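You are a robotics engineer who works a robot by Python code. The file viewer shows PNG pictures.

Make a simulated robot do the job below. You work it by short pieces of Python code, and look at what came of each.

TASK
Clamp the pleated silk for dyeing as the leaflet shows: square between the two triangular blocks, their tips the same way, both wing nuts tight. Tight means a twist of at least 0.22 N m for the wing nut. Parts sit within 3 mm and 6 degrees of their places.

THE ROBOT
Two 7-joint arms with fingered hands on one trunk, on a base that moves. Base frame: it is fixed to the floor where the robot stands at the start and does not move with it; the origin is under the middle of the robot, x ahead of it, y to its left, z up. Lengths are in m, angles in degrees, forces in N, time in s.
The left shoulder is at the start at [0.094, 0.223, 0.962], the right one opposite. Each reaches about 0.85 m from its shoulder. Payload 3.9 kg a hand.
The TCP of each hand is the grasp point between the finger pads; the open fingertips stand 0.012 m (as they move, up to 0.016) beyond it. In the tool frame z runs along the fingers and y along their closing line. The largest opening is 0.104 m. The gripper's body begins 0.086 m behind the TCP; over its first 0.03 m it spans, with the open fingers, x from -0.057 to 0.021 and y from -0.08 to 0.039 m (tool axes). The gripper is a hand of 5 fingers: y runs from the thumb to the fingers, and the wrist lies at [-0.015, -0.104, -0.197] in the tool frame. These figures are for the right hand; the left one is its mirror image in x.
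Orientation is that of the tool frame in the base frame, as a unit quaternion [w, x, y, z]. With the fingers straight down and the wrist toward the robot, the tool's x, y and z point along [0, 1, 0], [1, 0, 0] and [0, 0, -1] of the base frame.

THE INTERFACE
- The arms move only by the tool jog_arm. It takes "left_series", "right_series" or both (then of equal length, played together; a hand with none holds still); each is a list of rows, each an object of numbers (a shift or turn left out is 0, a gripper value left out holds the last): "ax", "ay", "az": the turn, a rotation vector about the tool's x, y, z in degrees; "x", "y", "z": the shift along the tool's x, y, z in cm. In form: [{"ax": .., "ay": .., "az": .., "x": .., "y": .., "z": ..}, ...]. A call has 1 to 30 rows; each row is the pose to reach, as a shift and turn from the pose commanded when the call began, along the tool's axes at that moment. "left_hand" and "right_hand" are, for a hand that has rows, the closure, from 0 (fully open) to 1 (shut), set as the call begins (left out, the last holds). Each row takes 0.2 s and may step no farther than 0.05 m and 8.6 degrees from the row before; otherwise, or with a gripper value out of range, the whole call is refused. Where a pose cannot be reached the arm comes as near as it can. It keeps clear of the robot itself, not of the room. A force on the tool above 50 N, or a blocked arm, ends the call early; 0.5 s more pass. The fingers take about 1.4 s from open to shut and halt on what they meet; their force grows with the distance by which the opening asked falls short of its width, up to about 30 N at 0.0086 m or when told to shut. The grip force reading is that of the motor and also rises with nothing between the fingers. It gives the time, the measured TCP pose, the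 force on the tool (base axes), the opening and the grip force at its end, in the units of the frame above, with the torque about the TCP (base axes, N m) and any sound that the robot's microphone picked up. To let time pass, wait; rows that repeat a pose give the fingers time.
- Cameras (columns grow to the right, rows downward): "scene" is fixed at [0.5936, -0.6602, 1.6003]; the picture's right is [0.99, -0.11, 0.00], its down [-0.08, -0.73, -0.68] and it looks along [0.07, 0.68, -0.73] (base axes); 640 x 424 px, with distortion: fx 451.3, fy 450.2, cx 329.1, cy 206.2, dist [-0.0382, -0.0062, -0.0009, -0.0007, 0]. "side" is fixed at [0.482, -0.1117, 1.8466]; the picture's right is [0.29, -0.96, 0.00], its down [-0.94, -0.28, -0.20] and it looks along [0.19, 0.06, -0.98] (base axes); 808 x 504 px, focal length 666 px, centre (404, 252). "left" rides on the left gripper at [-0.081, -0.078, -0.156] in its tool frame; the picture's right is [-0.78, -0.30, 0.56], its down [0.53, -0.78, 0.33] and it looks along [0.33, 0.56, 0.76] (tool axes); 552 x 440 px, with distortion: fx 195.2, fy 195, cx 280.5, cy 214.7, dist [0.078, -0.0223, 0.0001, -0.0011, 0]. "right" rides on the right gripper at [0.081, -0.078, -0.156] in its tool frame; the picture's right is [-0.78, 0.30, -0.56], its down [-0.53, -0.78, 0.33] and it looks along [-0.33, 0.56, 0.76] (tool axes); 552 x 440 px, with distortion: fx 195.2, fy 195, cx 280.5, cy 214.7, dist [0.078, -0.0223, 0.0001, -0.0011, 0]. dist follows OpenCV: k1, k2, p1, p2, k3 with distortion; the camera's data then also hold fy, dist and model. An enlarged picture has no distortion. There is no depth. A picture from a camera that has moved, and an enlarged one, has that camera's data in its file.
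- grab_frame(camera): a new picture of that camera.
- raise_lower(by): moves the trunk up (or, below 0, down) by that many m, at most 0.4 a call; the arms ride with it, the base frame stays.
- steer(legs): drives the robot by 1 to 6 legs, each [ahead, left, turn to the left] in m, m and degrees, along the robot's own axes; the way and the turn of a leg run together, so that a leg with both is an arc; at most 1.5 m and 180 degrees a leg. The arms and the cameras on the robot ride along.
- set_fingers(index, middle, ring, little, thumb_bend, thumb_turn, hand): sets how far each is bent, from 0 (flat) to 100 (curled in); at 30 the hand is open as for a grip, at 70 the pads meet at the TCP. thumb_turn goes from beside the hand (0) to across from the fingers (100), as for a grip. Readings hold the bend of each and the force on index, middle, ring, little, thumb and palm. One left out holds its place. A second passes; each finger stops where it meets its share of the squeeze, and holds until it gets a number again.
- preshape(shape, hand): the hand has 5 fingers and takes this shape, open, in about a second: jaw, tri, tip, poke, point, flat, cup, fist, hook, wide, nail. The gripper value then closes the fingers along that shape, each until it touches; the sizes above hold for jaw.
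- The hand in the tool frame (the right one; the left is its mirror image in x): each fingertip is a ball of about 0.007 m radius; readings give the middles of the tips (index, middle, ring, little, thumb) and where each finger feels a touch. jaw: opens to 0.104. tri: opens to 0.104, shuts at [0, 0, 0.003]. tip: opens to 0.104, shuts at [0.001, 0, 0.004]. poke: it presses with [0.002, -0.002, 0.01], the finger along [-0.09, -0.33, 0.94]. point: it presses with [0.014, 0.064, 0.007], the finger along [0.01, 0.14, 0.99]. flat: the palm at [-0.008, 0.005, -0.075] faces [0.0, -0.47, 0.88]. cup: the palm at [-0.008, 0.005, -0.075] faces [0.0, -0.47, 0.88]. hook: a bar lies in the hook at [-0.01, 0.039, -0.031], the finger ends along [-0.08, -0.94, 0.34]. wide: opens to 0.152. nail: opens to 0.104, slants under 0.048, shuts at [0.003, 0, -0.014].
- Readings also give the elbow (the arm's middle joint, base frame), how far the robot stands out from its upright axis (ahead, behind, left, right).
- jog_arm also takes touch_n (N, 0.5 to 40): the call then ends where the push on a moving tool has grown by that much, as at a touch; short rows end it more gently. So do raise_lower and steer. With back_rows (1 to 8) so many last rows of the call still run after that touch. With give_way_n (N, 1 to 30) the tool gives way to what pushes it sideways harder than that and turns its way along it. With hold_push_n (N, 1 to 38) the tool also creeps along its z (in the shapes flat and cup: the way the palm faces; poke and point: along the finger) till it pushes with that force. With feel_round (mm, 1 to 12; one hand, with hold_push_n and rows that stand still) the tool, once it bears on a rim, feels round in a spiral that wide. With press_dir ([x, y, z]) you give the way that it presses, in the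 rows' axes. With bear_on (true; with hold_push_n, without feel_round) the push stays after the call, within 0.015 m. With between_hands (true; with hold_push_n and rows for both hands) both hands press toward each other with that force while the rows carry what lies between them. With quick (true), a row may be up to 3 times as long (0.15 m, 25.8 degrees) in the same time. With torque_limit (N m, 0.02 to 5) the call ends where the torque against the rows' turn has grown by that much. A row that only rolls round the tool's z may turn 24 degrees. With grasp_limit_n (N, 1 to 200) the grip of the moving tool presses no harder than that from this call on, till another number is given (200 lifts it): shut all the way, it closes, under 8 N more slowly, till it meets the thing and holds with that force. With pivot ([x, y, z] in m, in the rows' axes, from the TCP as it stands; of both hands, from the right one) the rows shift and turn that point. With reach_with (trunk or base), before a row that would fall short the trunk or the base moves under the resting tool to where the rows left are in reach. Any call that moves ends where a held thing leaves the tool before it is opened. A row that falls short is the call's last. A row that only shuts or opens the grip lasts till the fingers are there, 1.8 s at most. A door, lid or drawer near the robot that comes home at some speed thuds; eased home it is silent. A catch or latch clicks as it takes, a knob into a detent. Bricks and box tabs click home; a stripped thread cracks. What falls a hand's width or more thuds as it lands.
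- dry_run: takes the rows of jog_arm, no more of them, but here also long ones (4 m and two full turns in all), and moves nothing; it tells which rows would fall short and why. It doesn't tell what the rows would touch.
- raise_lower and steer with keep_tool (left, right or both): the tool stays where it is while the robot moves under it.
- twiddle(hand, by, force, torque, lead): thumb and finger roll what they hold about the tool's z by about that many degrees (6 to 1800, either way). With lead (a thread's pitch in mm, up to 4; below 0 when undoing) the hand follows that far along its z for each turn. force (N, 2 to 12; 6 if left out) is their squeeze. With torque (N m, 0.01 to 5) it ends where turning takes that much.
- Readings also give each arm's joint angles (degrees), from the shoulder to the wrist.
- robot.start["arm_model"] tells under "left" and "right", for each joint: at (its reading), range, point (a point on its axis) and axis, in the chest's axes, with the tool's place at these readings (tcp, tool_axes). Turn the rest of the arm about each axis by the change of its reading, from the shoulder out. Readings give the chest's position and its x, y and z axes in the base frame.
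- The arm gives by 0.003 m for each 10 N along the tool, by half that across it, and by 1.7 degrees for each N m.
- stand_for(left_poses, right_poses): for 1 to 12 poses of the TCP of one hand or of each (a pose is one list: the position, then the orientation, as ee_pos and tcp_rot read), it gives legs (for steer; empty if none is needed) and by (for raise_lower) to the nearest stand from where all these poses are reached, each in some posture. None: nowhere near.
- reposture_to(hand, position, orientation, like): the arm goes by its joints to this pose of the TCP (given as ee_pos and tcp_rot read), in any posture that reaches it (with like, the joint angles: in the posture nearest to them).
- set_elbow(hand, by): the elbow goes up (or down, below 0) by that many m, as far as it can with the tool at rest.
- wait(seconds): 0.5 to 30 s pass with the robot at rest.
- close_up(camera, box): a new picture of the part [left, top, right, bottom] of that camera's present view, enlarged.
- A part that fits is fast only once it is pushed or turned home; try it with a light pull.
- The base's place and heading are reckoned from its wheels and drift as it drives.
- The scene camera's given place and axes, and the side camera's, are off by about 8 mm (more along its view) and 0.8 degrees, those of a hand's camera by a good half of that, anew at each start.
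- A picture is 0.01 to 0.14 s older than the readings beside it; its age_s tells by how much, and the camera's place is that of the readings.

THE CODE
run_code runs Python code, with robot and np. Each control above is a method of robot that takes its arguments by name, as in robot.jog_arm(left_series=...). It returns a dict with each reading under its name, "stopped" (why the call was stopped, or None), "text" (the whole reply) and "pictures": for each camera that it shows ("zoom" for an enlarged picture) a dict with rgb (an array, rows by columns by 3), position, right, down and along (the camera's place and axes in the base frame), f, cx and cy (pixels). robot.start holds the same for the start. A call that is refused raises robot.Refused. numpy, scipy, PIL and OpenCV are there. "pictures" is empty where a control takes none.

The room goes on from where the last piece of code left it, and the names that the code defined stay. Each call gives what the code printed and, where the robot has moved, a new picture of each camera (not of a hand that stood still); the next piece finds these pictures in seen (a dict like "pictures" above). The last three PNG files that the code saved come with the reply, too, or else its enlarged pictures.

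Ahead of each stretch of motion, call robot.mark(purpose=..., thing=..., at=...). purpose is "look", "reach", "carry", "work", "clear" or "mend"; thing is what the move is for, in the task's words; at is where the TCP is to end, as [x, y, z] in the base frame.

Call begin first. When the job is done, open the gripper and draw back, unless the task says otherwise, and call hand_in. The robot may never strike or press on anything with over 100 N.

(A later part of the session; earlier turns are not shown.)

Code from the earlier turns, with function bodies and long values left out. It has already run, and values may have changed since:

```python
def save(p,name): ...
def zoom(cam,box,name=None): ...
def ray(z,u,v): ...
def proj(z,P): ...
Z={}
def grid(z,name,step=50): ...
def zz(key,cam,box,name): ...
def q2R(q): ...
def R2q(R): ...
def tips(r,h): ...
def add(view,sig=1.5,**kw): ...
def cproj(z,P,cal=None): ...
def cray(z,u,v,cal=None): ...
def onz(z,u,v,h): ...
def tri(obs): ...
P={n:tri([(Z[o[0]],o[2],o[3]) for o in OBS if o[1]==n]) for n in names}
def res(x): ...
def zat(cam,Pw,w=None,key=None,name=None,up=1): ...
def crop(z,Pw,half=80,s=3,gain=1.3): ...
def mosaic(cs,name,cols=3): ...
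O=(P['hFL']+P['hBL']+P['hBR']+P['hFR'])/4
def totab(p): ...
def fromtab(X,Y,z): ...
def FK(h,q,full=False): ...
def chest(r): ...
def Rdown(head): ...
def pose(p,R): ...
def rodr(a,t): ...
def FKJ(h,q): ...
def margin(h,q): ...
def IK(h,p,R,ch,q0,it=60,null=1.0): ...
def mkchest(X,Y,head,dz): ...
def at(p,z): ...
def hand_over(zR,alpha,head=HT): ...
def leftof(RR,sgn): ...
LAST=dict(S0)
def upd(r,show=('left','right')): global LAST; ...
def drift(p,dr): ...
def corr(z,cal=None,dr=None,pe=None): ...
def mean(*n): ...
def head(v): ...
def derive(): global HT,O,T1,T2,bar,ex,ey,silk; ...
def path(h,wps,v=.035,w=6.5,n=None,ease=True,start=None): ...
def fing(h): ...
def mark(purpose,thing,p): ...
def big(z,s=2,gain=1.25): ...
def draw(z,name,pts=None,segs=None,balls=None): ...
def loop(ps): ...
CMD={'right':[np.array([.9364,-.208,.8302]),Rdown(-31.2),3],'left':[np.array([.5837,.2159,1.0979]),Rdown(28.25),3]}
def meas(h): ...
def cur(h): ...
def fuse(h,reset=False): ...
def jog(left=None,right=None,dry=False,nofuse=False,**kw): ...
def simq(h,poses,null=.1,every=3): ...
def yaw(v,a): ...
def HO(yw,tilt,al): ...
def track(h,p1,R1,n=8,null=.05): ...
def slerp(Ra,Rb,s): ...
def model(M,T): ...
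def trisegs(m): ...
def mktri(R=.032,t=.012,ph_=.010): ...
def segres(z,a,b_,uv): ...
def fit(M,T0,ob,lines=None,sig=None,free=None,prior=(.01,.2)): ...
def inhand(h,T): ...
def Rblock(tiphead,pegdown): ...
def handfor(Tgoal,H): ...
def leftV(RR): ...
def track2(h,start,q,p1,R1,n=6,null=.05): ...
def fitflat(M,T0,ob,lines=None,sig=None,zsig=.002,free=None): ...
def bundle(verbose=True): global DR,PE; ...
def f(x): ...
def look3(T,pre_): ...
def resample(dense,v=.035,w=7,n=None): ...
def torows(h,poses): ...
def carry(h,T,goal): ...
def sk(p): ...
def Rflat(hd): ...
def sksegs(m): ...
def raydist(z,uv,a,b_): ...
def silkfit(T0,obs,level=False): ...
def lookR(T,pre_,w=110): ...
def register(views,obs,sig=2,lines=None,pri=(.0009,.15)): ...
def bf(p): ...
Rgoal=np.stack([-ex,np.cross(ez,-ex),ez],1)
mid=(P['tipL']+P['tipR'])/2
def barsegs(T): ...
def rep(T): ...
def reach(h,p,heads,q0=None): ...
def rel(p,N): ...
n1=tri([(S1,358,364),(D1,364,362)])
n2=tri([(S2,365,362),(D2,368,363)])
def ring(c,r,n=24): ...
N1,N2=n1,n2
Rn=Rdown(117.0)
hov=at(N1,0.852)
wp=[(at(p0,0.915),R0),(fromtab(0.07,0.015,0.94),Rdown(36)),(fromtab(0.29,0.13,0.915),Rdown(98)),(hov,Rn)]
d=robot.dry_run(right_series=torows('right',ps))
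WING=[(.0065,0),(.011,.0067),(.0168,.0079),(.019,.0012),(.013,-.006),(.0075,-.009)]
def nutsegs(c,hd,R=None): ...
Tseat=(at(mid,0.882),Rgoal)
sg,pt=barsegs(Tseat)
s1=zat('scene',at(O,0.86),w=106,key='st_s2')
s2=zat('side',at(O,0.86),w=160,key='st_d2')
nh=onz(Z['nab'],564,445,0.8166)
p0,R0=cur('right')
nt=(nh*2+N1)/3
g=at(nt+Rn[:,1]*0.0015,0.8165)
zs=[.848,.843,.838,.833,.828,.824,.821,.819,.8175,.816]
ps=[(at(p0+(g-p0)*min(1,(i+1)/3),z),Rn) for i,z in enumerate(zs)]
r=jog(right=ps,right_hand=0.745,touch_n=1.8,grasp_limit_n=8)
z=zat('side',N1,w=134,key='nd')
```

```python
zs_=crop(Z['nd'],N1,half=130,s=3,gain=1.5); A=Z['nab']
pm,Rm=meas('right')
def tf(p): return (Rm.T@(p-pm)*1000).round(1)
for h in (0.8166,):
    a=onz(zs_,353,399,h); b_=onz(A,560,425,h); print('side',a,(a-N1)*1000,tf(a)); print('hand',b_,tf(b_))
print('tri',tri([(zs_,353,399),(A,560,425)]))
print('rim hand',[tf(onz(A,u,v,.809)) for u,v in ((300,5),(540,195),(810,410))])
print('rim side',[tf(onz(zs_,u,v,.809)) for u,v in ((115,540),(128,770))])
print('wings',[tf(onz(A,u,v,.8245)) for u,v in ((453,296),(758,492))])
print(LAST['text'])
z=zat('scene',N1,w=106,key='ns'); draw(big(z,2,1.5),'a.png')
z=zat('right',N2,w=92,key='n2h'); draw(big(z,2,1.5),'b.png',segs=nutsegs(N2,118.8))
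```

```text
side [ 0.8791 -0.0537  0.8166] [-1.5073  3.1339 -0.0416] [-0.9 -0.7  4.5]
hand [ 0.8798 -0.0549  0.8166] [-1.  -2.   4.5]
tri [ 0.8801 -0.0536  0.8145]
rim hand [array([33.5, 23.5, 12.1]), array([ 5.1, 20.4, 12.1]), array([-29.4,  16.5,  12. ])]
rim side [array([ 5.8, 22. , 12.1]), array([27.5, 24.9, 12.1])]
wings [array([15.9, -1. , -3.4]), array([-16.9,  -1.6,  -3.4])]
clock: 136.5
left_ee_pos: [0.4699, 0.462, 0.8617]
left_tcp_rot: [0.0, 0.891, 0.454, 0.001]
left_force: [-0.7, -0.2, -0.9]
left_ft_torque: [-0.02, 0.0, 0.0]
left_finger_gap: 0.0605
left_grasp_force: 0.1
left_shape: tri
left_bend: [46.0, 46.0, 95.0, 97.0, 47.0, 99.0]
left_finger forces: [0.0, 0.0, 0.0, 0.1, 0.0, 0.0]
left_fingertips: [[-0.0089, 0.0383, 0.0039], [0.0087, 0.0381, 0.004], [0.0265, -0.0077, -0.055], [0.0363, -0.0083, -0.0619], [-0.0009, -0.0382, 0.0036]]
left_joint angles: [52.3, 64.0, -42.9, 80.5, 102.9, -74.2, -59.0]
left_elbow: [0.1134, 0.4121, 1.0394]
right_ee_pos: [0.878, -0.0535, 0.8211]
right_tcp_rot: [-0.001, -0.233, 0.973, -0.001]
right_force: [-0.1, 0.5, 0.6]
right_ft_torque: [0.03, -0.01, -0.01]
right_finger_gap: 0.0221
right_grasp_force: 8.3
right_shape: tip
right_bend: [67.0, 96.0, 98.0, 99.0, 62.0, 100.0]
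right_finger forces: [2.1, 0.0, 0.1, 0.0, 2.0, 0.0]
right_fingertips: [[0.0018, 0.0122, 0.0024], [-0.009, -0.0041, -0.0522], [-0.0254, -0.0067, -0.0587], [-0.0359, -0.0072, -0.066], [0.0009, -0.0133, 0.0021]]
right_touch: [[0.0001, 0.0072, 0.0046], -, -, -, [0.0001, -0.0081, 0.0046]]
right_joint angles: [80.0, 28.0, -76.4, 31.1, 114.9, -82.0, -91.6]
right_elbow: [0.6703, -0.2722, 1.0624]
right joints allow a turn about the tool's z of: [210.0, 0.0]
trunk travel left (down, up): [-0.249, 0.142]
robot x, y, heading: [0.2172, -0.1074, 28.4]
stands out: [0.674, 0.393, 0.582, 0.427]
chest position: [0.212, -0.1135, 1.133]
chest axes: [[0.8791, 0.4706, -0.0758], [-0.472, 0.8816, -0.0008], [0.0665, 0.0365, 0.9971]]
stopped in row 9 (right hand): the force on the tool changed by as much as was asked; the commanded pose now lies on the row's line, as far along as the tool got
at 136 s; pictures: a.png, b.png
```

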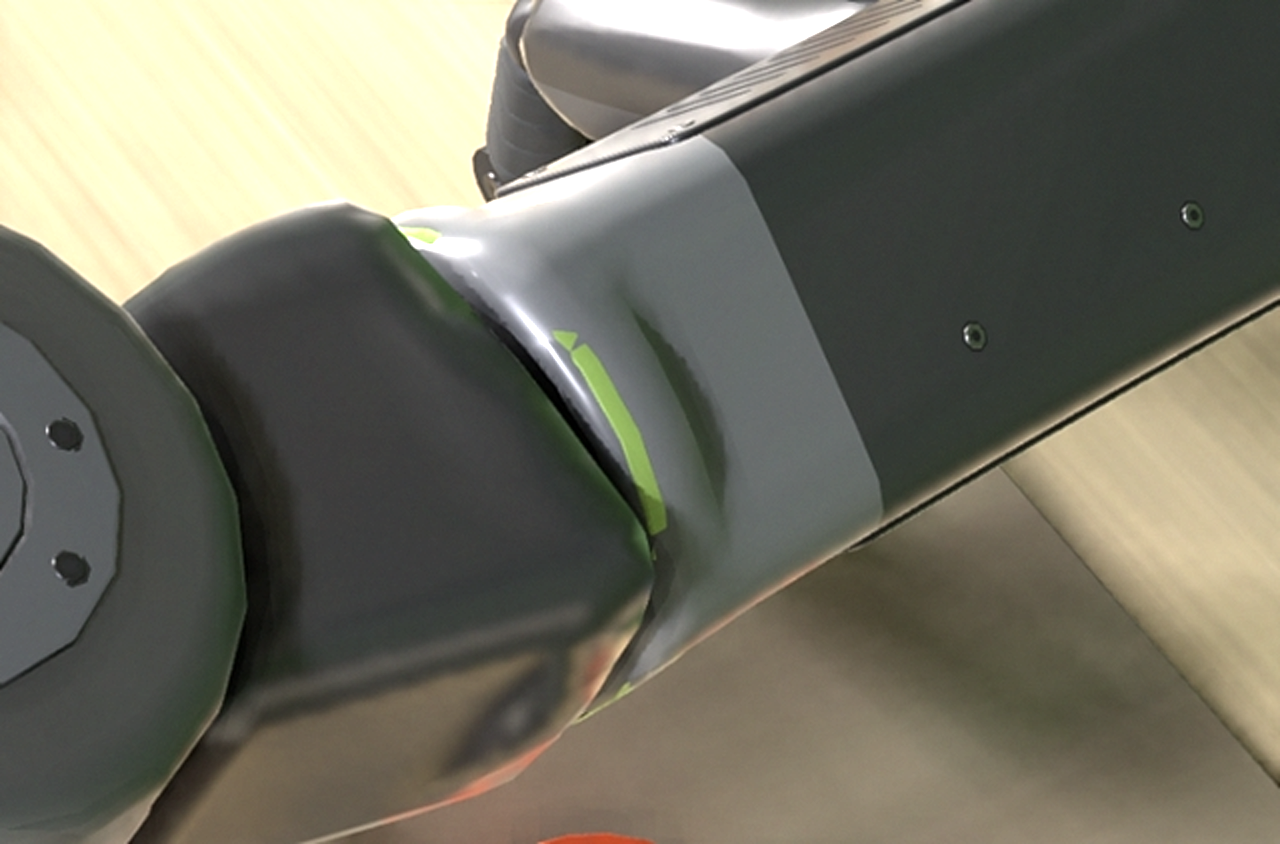

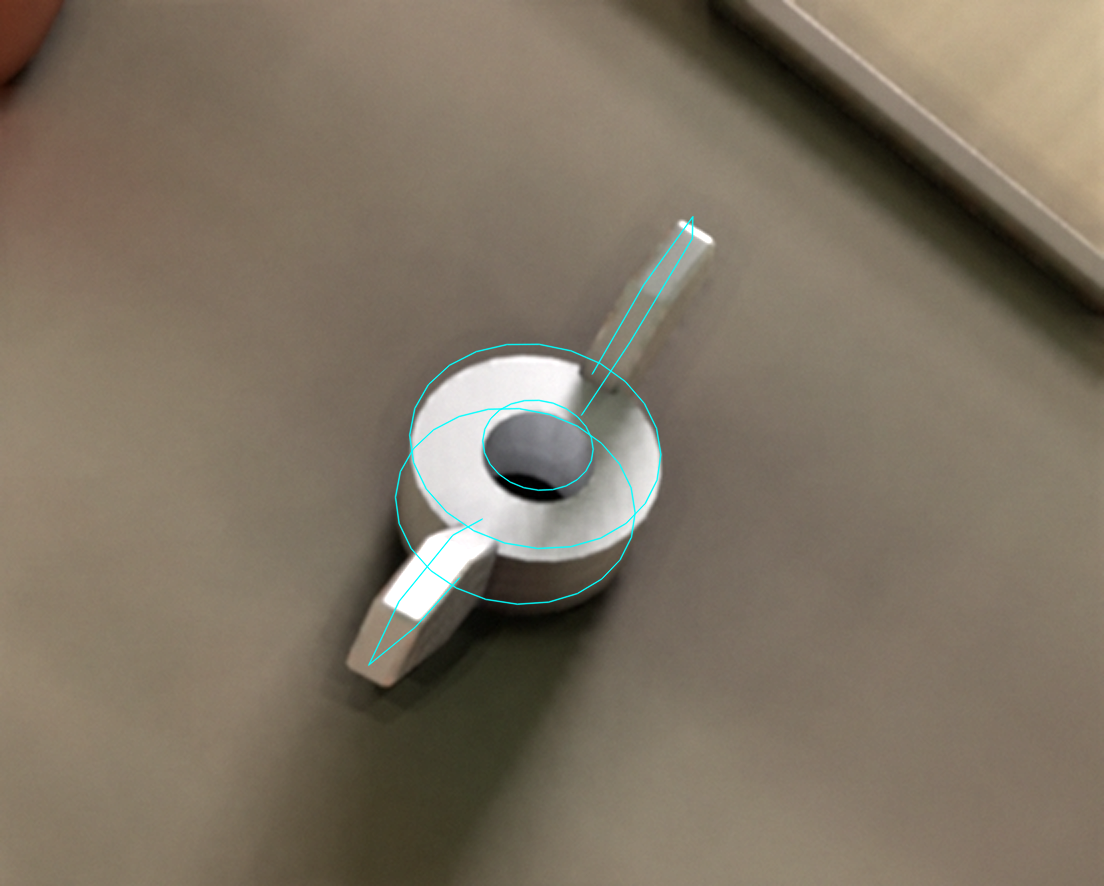

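```python
mark('mend','wing nut',at(N1,0.818))
p0,R0=cur('right')
g=p0+R0@np.array([-.0008,-.0058,0])
r=jog(right=[(p0+(g-p0)*.6+[0,0,.0005],R0),(g+[0,0,.0005],R0),(g,R0)],right_hand=0.72); fing('right'); print(r.get('right_touch'))
z=zat('right',N1,w=92,key='na'); Z['nab']=big(z,2,1.7); draw(Z['nab'],'a.png',balls=tips(LAST,'right')[[0,4]])
z=zat('side',N1,w=134,key='nd'); Z['ndc']=crop(z,N1,half=130,s=3,gain=1.5); draw(Z['ndc'],'b.png',balls=tips(LAST,'right')[[0,4]])
```

```text
t 137.5 stopped: None
  right p [0.8825, -0.0581, 0.8214] head 116.9 z [ 0.    -0.002 -1.   ] F [-0.1, -0.2, 0.4] T [0.0, -0.01, 0.0] gap 0.0302 grip 0.0 q [80.1, 27.7, -76.1, 29.5, 114.8, -82.8, -92.7]
    right meas-cmd mm [1.2 0.2 0.3] deg [ 0.03 -0.11  0.  ]
   ["right joints allow a turn about the tool's z of: [210.0, 0.0]"]
right tips [[0.0008, 0.0222, 0.0045], [-0.0086, -0.0044, -0.0469], [-0.0246, -0.0066, -0.0551], [-0.0361, -0.0087, -0.0626], [0.0, -0.0222, 0.0027]] bend [58.0, 93.0, 95.0, 96.0, 59.0, 100.0] forces [0.0, 0.0, 0.1, 0.0, 0.1, 0.0]
None
at 138 s; pictures: scene, right, side, a.png, b.png
```

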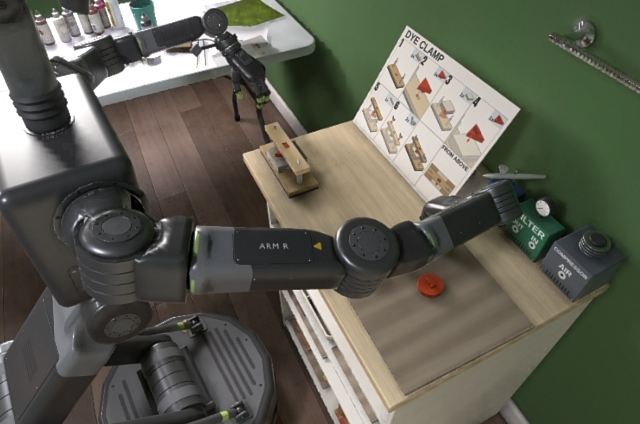

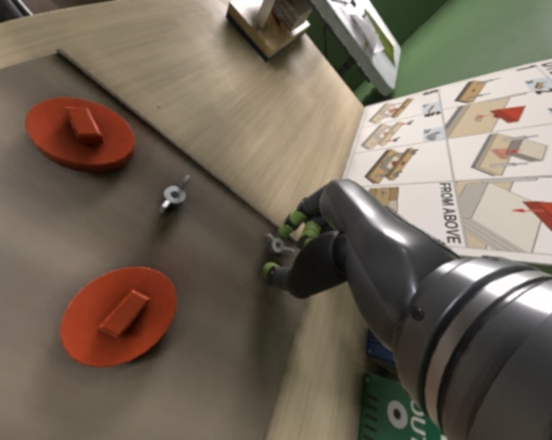

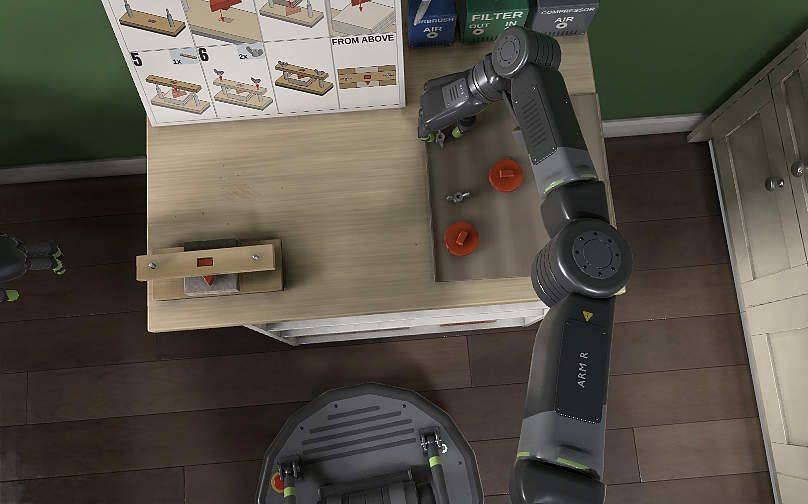

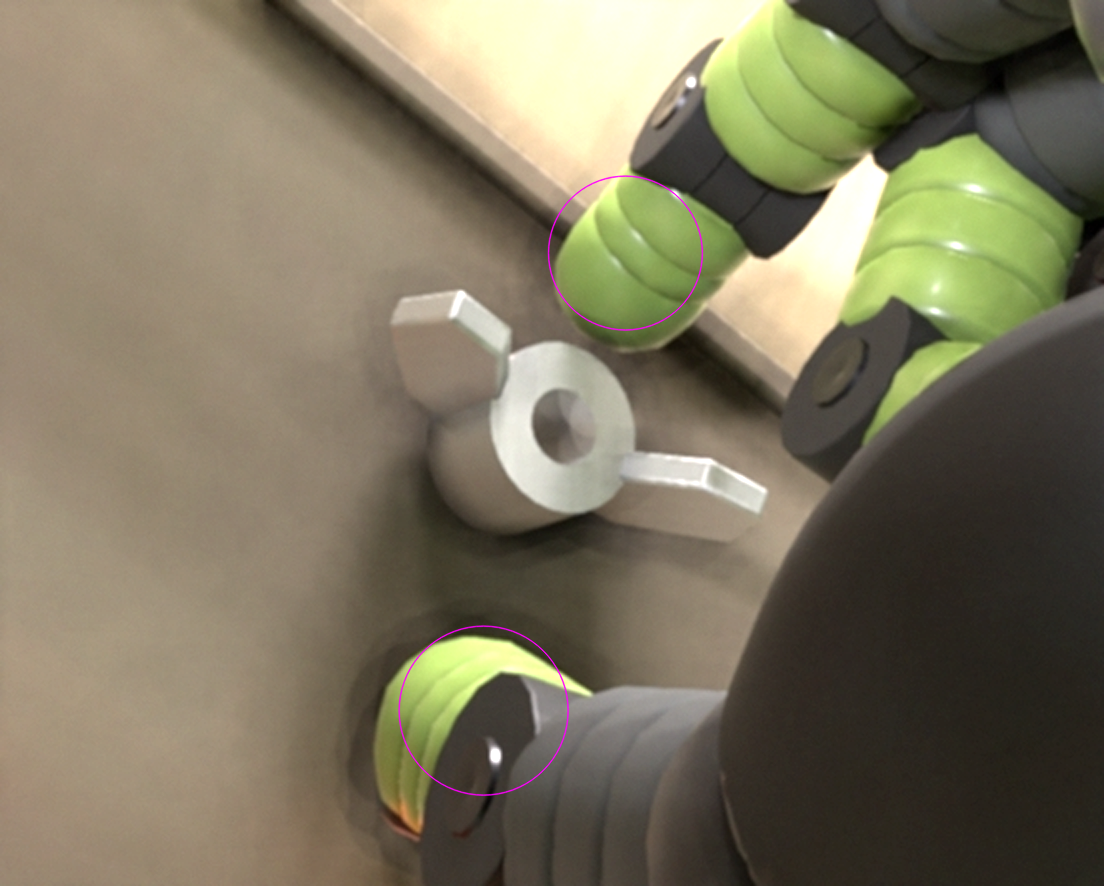

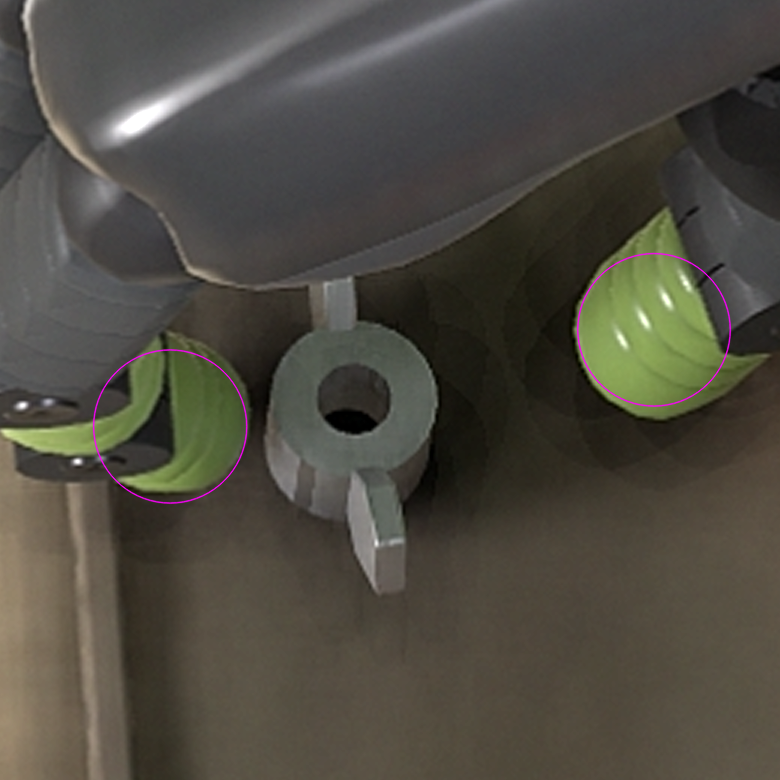

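```python
p0,R0=cur('right')
g=p0+R0@np.array([.0012,-.0012,0])
r=jog(right=[(g-[0,0,d],R0) for d in (.0005,.0018,.003,.004,.005)],touch_n=1.8); fing('right'); print(r.get('right_touch'))
z=zat('right',N1,w=92,key='na'); Z['nab']=big(z,2,1.7); draw(Z['nab'],'a.png',balls=tips(LAST,'right')[[0,4]])
z=zat('side',N1,w=134,key='nd'); Z['ndc']=crop(z,N1,half=130,s=3,gain=1.5); draw(Z['ndc'],'b.png',balls=tips(LAST,'right')[[0,4]])
```

```text
t 139.0 stopped: stopped in row 5 (right hand): the force on the tool changed by as much as was asked; the commanded pose now lies on the row's line, as far along as the tool got
  right p [0.8813, -0.0598, 0.8192] head 116.9 z [ 0.    -0.002 -1.   ] F [0.6, -0.4, 0.3] T [0.0, 0.0, 0.02] gap 0.0295 grip 0.1 q [79.7, 28.1, -76.0, 30.2, 114.7, -82.4, -92.6]
   ["right joints allow a turn about the tool's z of: [200.0, 0.0]", "stopped in row 5 (right hand): the force on the tool changed by as much as was asked; the commanded pose now lies on the row's line, as far along as the tool got"]
right tips [[0.0008, 0.0222, 0.0045], [-0.0086, -0.0044, -0.0469], [-0.0246, -0.0066, -0.0551], [-0.0361, -0.0087, -0.0626], [0.0, -0.0222, 0.0027]] bend [58.0, 93.0, 95.0, 96.0, 59.0, 100.0] forces [0.1, 0.1, 0.0, 0.0, 0.2, 0.1]
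None
at 139 s; pictures: scene, side, a.png, b.png
```

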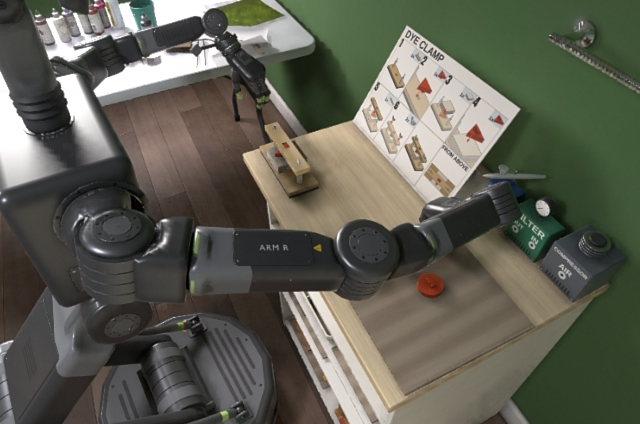

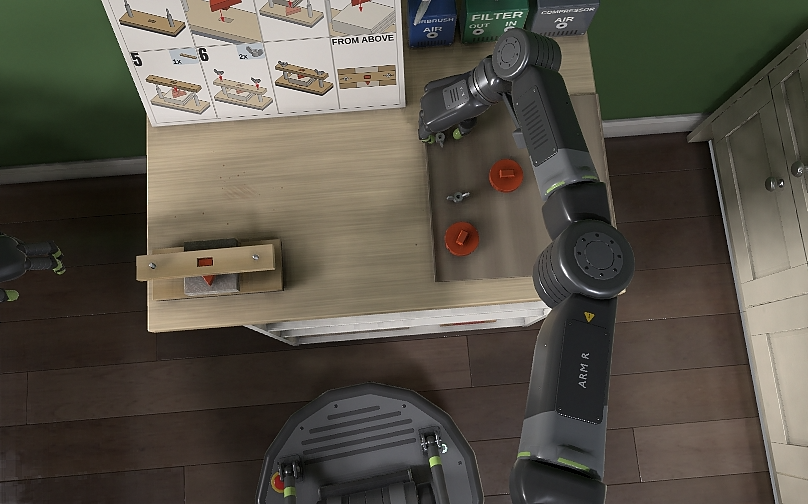

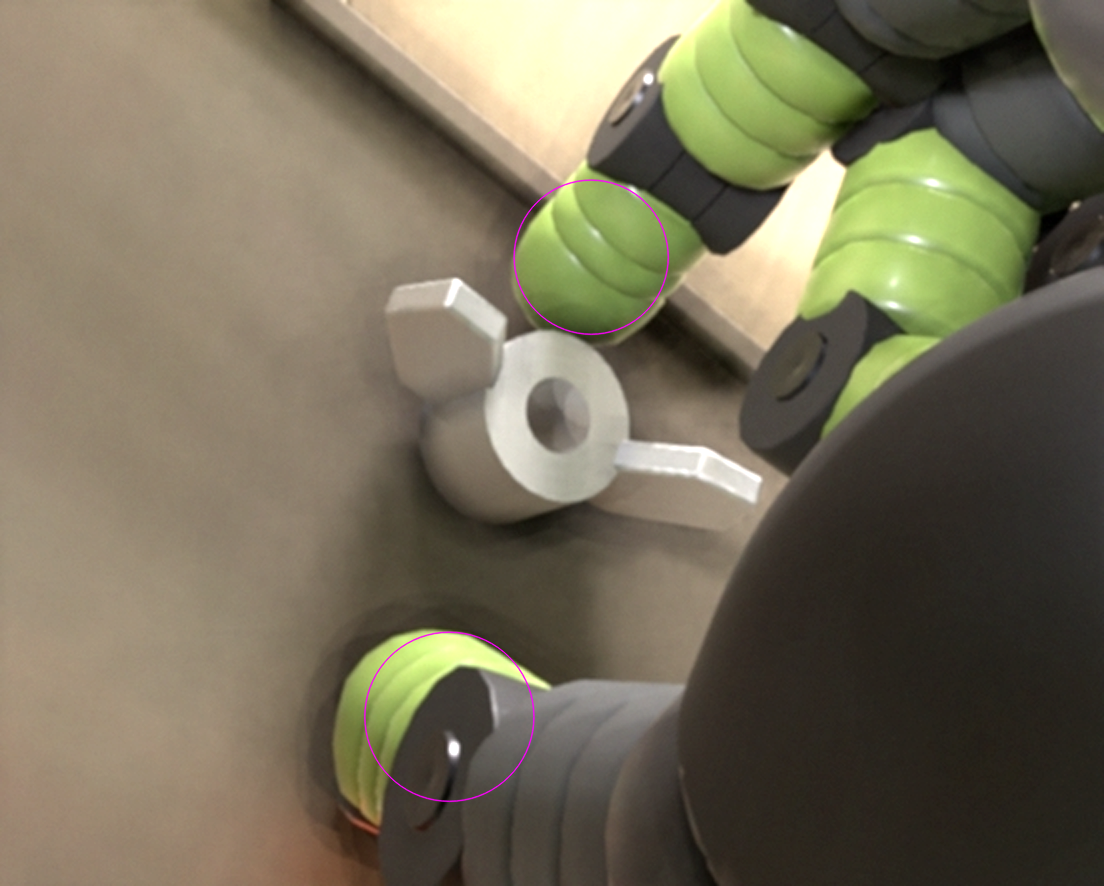

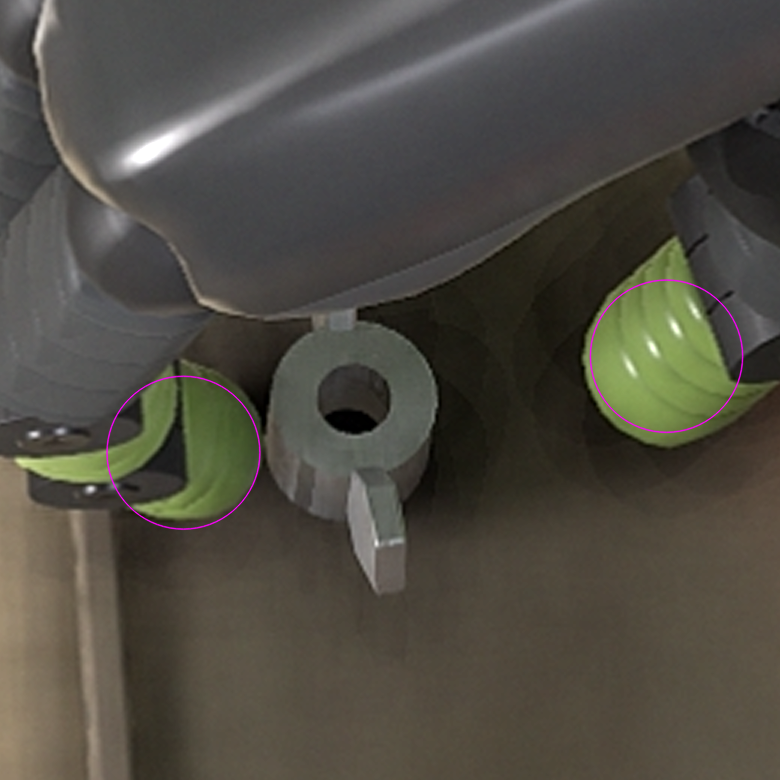

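```python
p0,R0=cur('right')
r=jog(right=[(p0,R0)]*2,right_hand=1.0,grasp_limit_n=8); fing('right'); print(r.get('right_touch'))
z=zat('right',N1,w=92,key='na'); Z['nab']=big(z,2,1.7); draw(Z['nab'],'a.png',balls=tips(LAST,'right')[[0,4]])
z=zat('side',N1,w=134,key='nd'); Z['ndc']=crop(z,N1,half=130,s=3,gain=1.5); draw(Z['ndc'],'b.png',balls=tips(LAST,'right')[[0,4]])
```

```text
t 139.9 stopped: None
  right p [0.8819, -0.06, 0.8185] head 116.9 z [ 0.001 -0.004 -1.   ] F [0.4, -0.8, 1.2] T [-0.03, -0.01, -0.03] gap 0.0093 grip 0.1 q [79.8, 28.2, -76.0, 30.2, 114.7, -82.5, -92.6]
    right meas-cmd mm [ 0.6 -0.2 -0.7] deg [ 0.11  0.03 -0.  ]
   ["right joints allow a turn about the tool's z of: [200.0, 0.0]"]
right tips [[0.0, 0.0132, 0.0039], [-0.0086, -0.0044, -0.0469], [-0.0246, -0.0066, -0.0551], [-0.0361, -0.0087, -0.0626], [0.0009, -0.0148, 0.0042]] bend [64.0, 93.0, 95.0, 96.0, 66.0, 100.0] forces [0.8, 0.1, 0.0, 0.0, 2.1, 0.0]
[[-0.0015, 0.0084, 0.0046], None, None, None, [0.0022, -0.0153, 0.0099]]
at 140 s; pictures: scene, right, side, a.png, b.png
```

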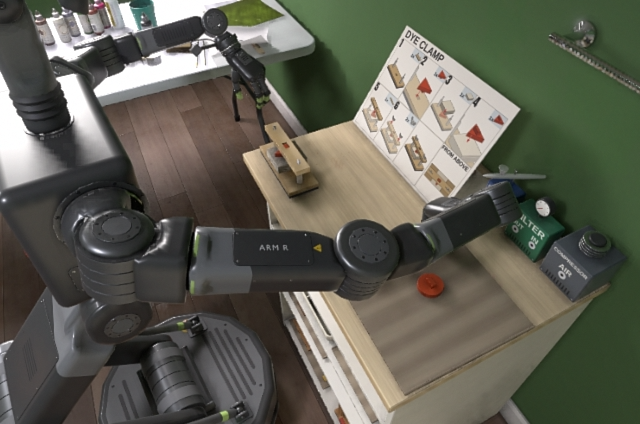

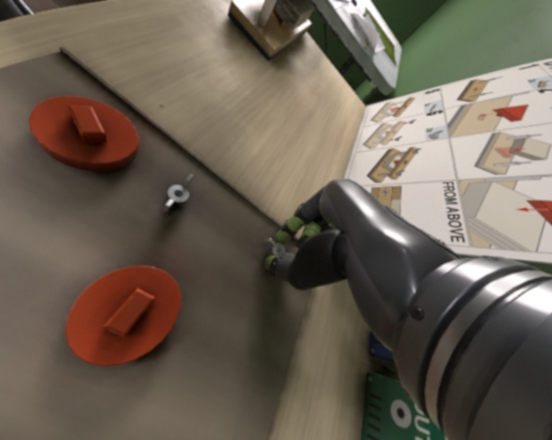

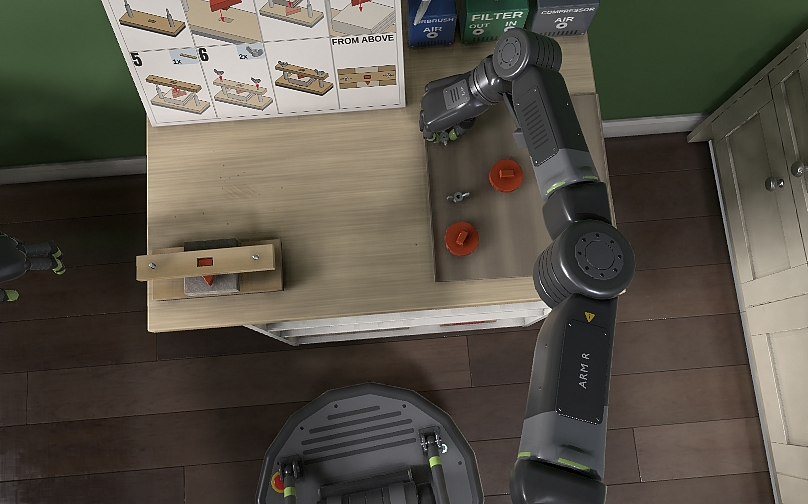

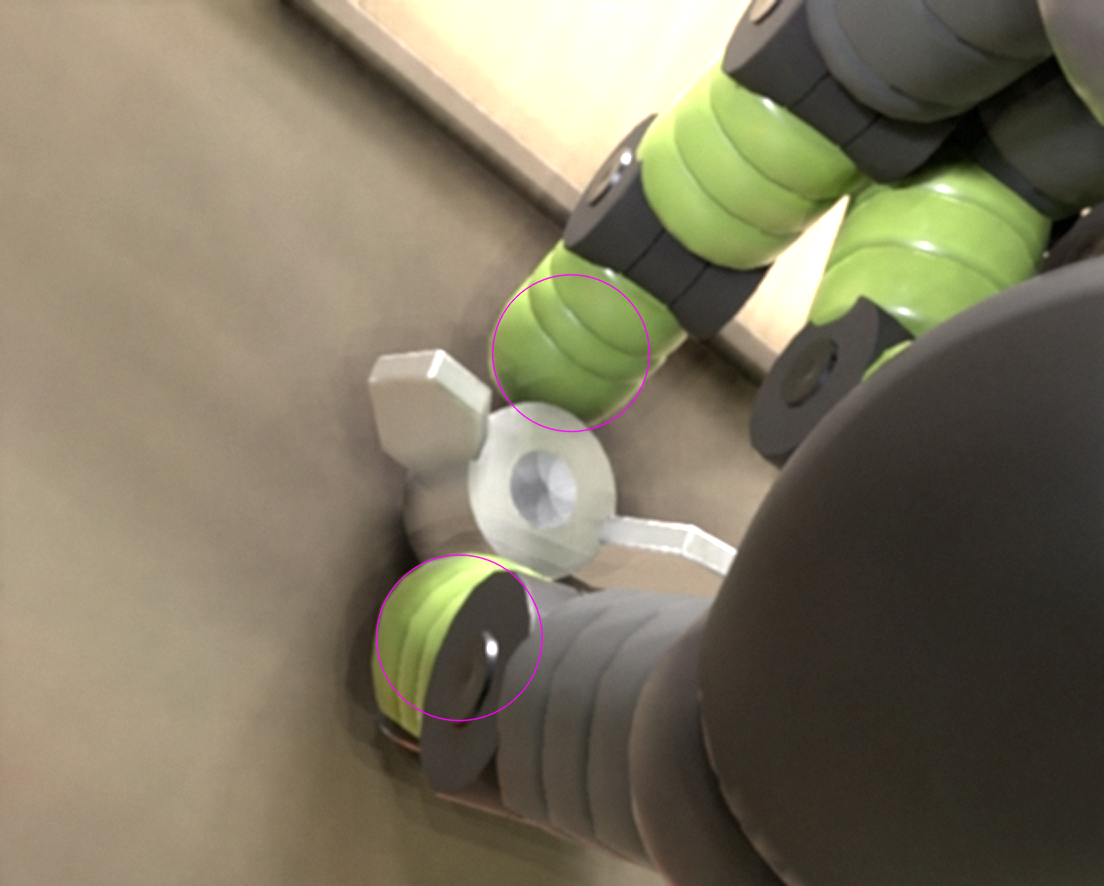

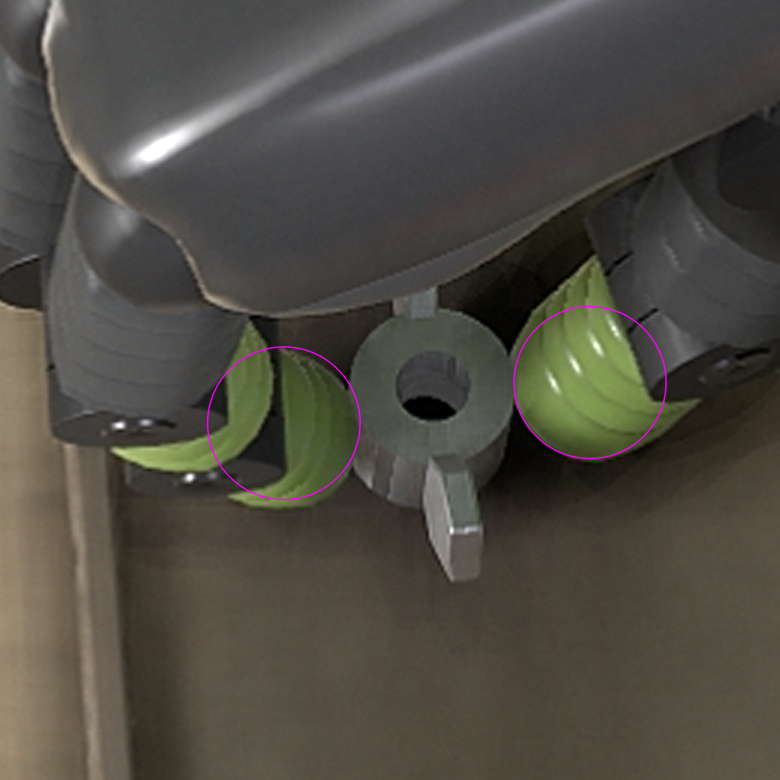

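```python
r=robot.wait(seconds=0.5); upd(r,['right']); fing('right'); print(r.get('right_touch'), r.get('right_mean force'))
z=zat('right',N1,w=92,key='na'); Z['nab']=big(z,2,1.7); draw(Z['nab'],'a.png',balls=tips(LAST,'right')[[0,4]])
z=zat('side',N1,w=134,key='nd'); Z['ndc']=crop(z,N1,half=130,s=3,gain=1.5); draw(Z['ndc'],'b.png',balls=tips(LAST,'right')[[0,4]])
```

```text
t 140.4 stopped: None
  right p [0.8814, -0.0602, 0.8187] head 116.9 z [-0.001 -0.002 -1.   ] F [-0.4, 1.5, 0.4] T [0.02, 0.02, -0.02] gap 0.0093 grip 6.4 q [79.7, 28.1, -76.0, 30.2, 114.7, -82.5, -92.6]
right tips [[0.0011, 0.0124, 0.0043], [-0.0085, -0.0036, -0.0494], [-0.0237, -0.0076, -0.0583], [-0.0356, -0.0076, -0.0632], [0.0002, -0.0122, 0.0032]] bend [65.0, 94.0, 97.0, 97.0, 67.0, 100.0] forces [7.3, 0.1, 0.0, 0.0, 6.2, 0.0]
[[0.0003, 0.0093, 0.0051], None, None, None, [-0.0025, -0.007, 0.0031]] [0.36, 0.16, 1.43]
at 140 s; pictures: scene, side, a.png, b.png
```

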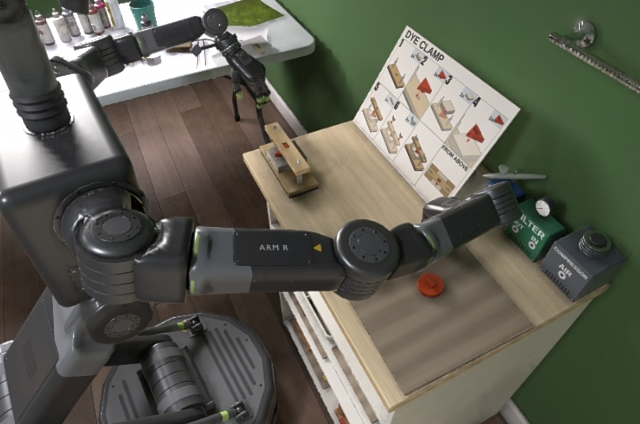

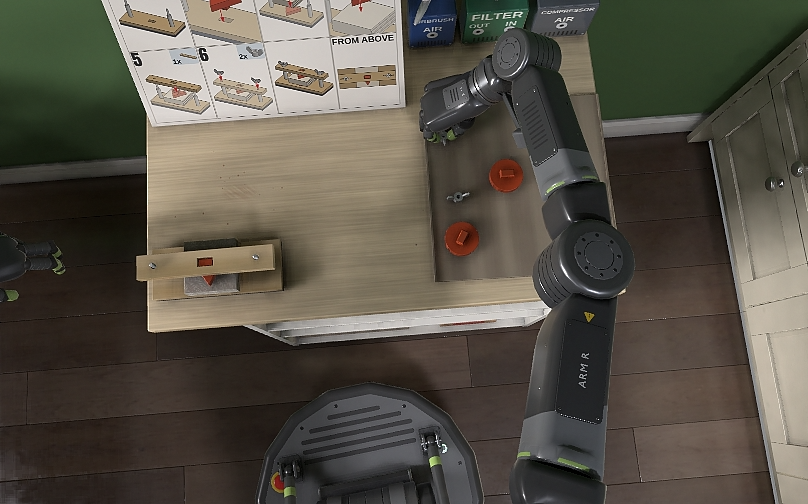

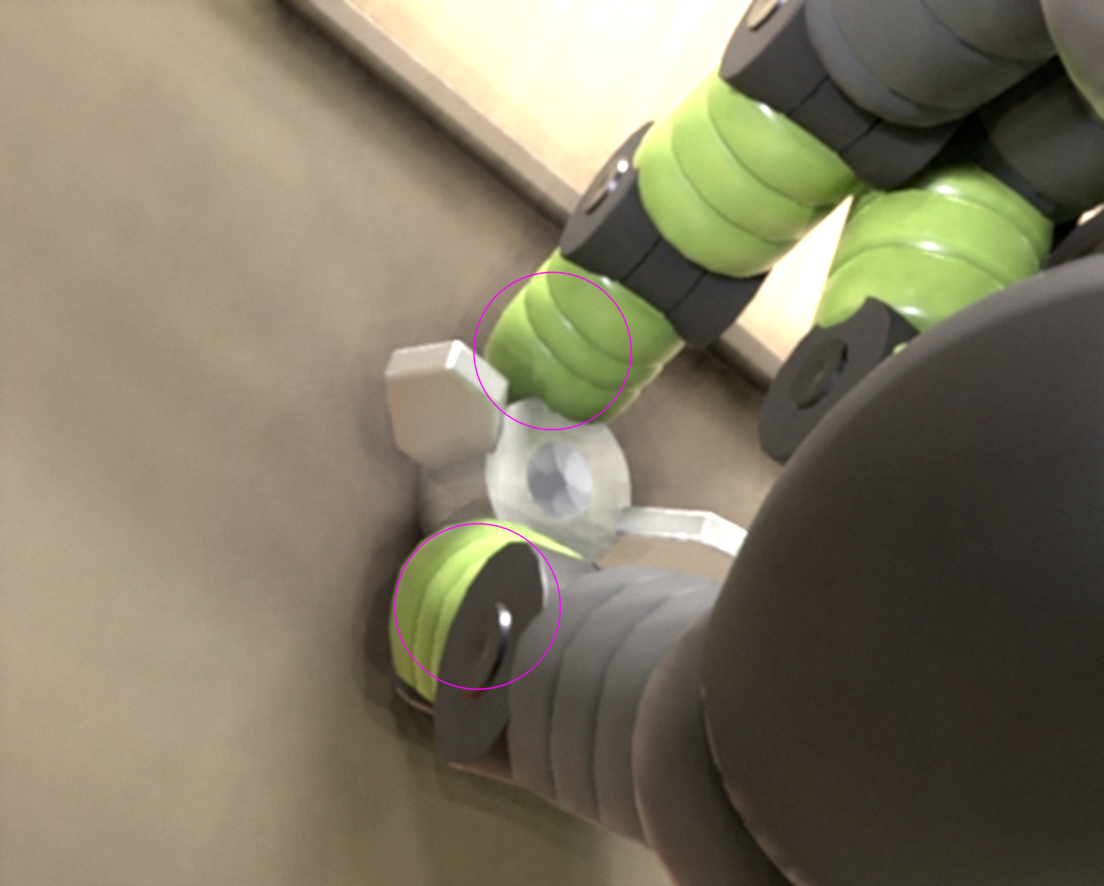

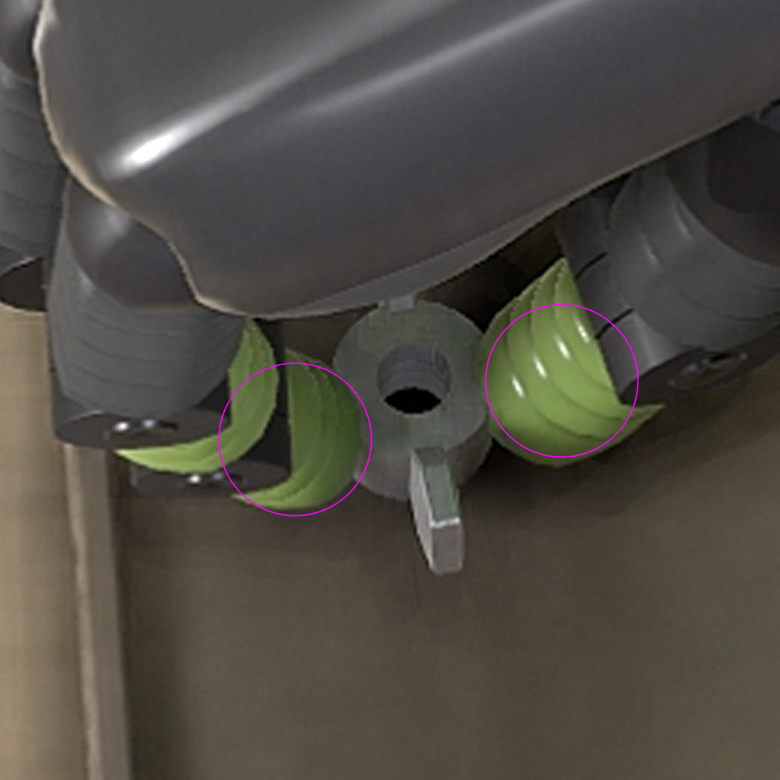

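```python
def hubpose(z,uv,ztool=None):
    pm,Rm=meas('right'); p,d=cray(z,*uv,); p=Rm.T@(p-pm); d=Rm.T@d
    return p+d*(ztool-p[2])/d[2]
Z['nab']['grp']=None
print('hub in hand',hubpose(Z['nab'],(559,481),.002)*1000)
mark('carry','wing nut',at(P['tipR'],.905))
p0,R0=cur('right')
r=jog(right=[(p0+[0,0,d],R0) for d in (.003,.009,.015)]); fing('right'); print(r.get('right_touch'))
pm,Rm=meas('right')
z=zat('right',pm,w=92,key='na'); Z['nab']=big(z,2,1.7); draw(Z['nab'],'a.png',balls=tips(LAST,'right')[[0,4]])
z=zat('side',pm,w=134,key='nd'); Z['ndc']=crop(z,pm,half=130,s=3,gain=1.5); draw(Z['ndc'],'b.png',balls=tips(LAST,'right')[[0,4]])
```

```text
hub in hand [-2.5778  0.7648  2.    ]
t 141.6 stopped: None
  right p [0.8819, -0.0598, 0.833] head 116.9 z [ 0.    -0.002 -1.   ] F [0.1, 1.1, -0.7] T [-0.03, 0.0, 0.01] gap 0.0093 grip 3.7 q [80.7, 29.2, -75.6, 32.4, 114.3, -83.2, -90.8]
    right meas-cmd mm [ 0.3  0.1 -0.9] deg [-0.06 -0.01  0.  ]
   ["right joints allow a turn about the tool's z of: [210.0, 0.0]"]
right tips [[0.0011, 0.0124, 0.0043], [-0.0075, -0.0029, -0.0539], [-0.0247, -0.0059, -0.0624], [-0.0363, -0.0069, -0.0675], [-0.0003, -0.0127, 0.0032]] bend [65.0, 98.0, 100.0, 100.0, 67.0, 100.0] forces [3.8, 0.1, 0.0, 0.1, 3.8, 0.1]
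[[-0.0009, 0.0066, 0.0034], None, None, None, [-0.0022, -0.0069, 0.0035]]
at 142 s; pictures: scene, right, side, a.png, b.png
```

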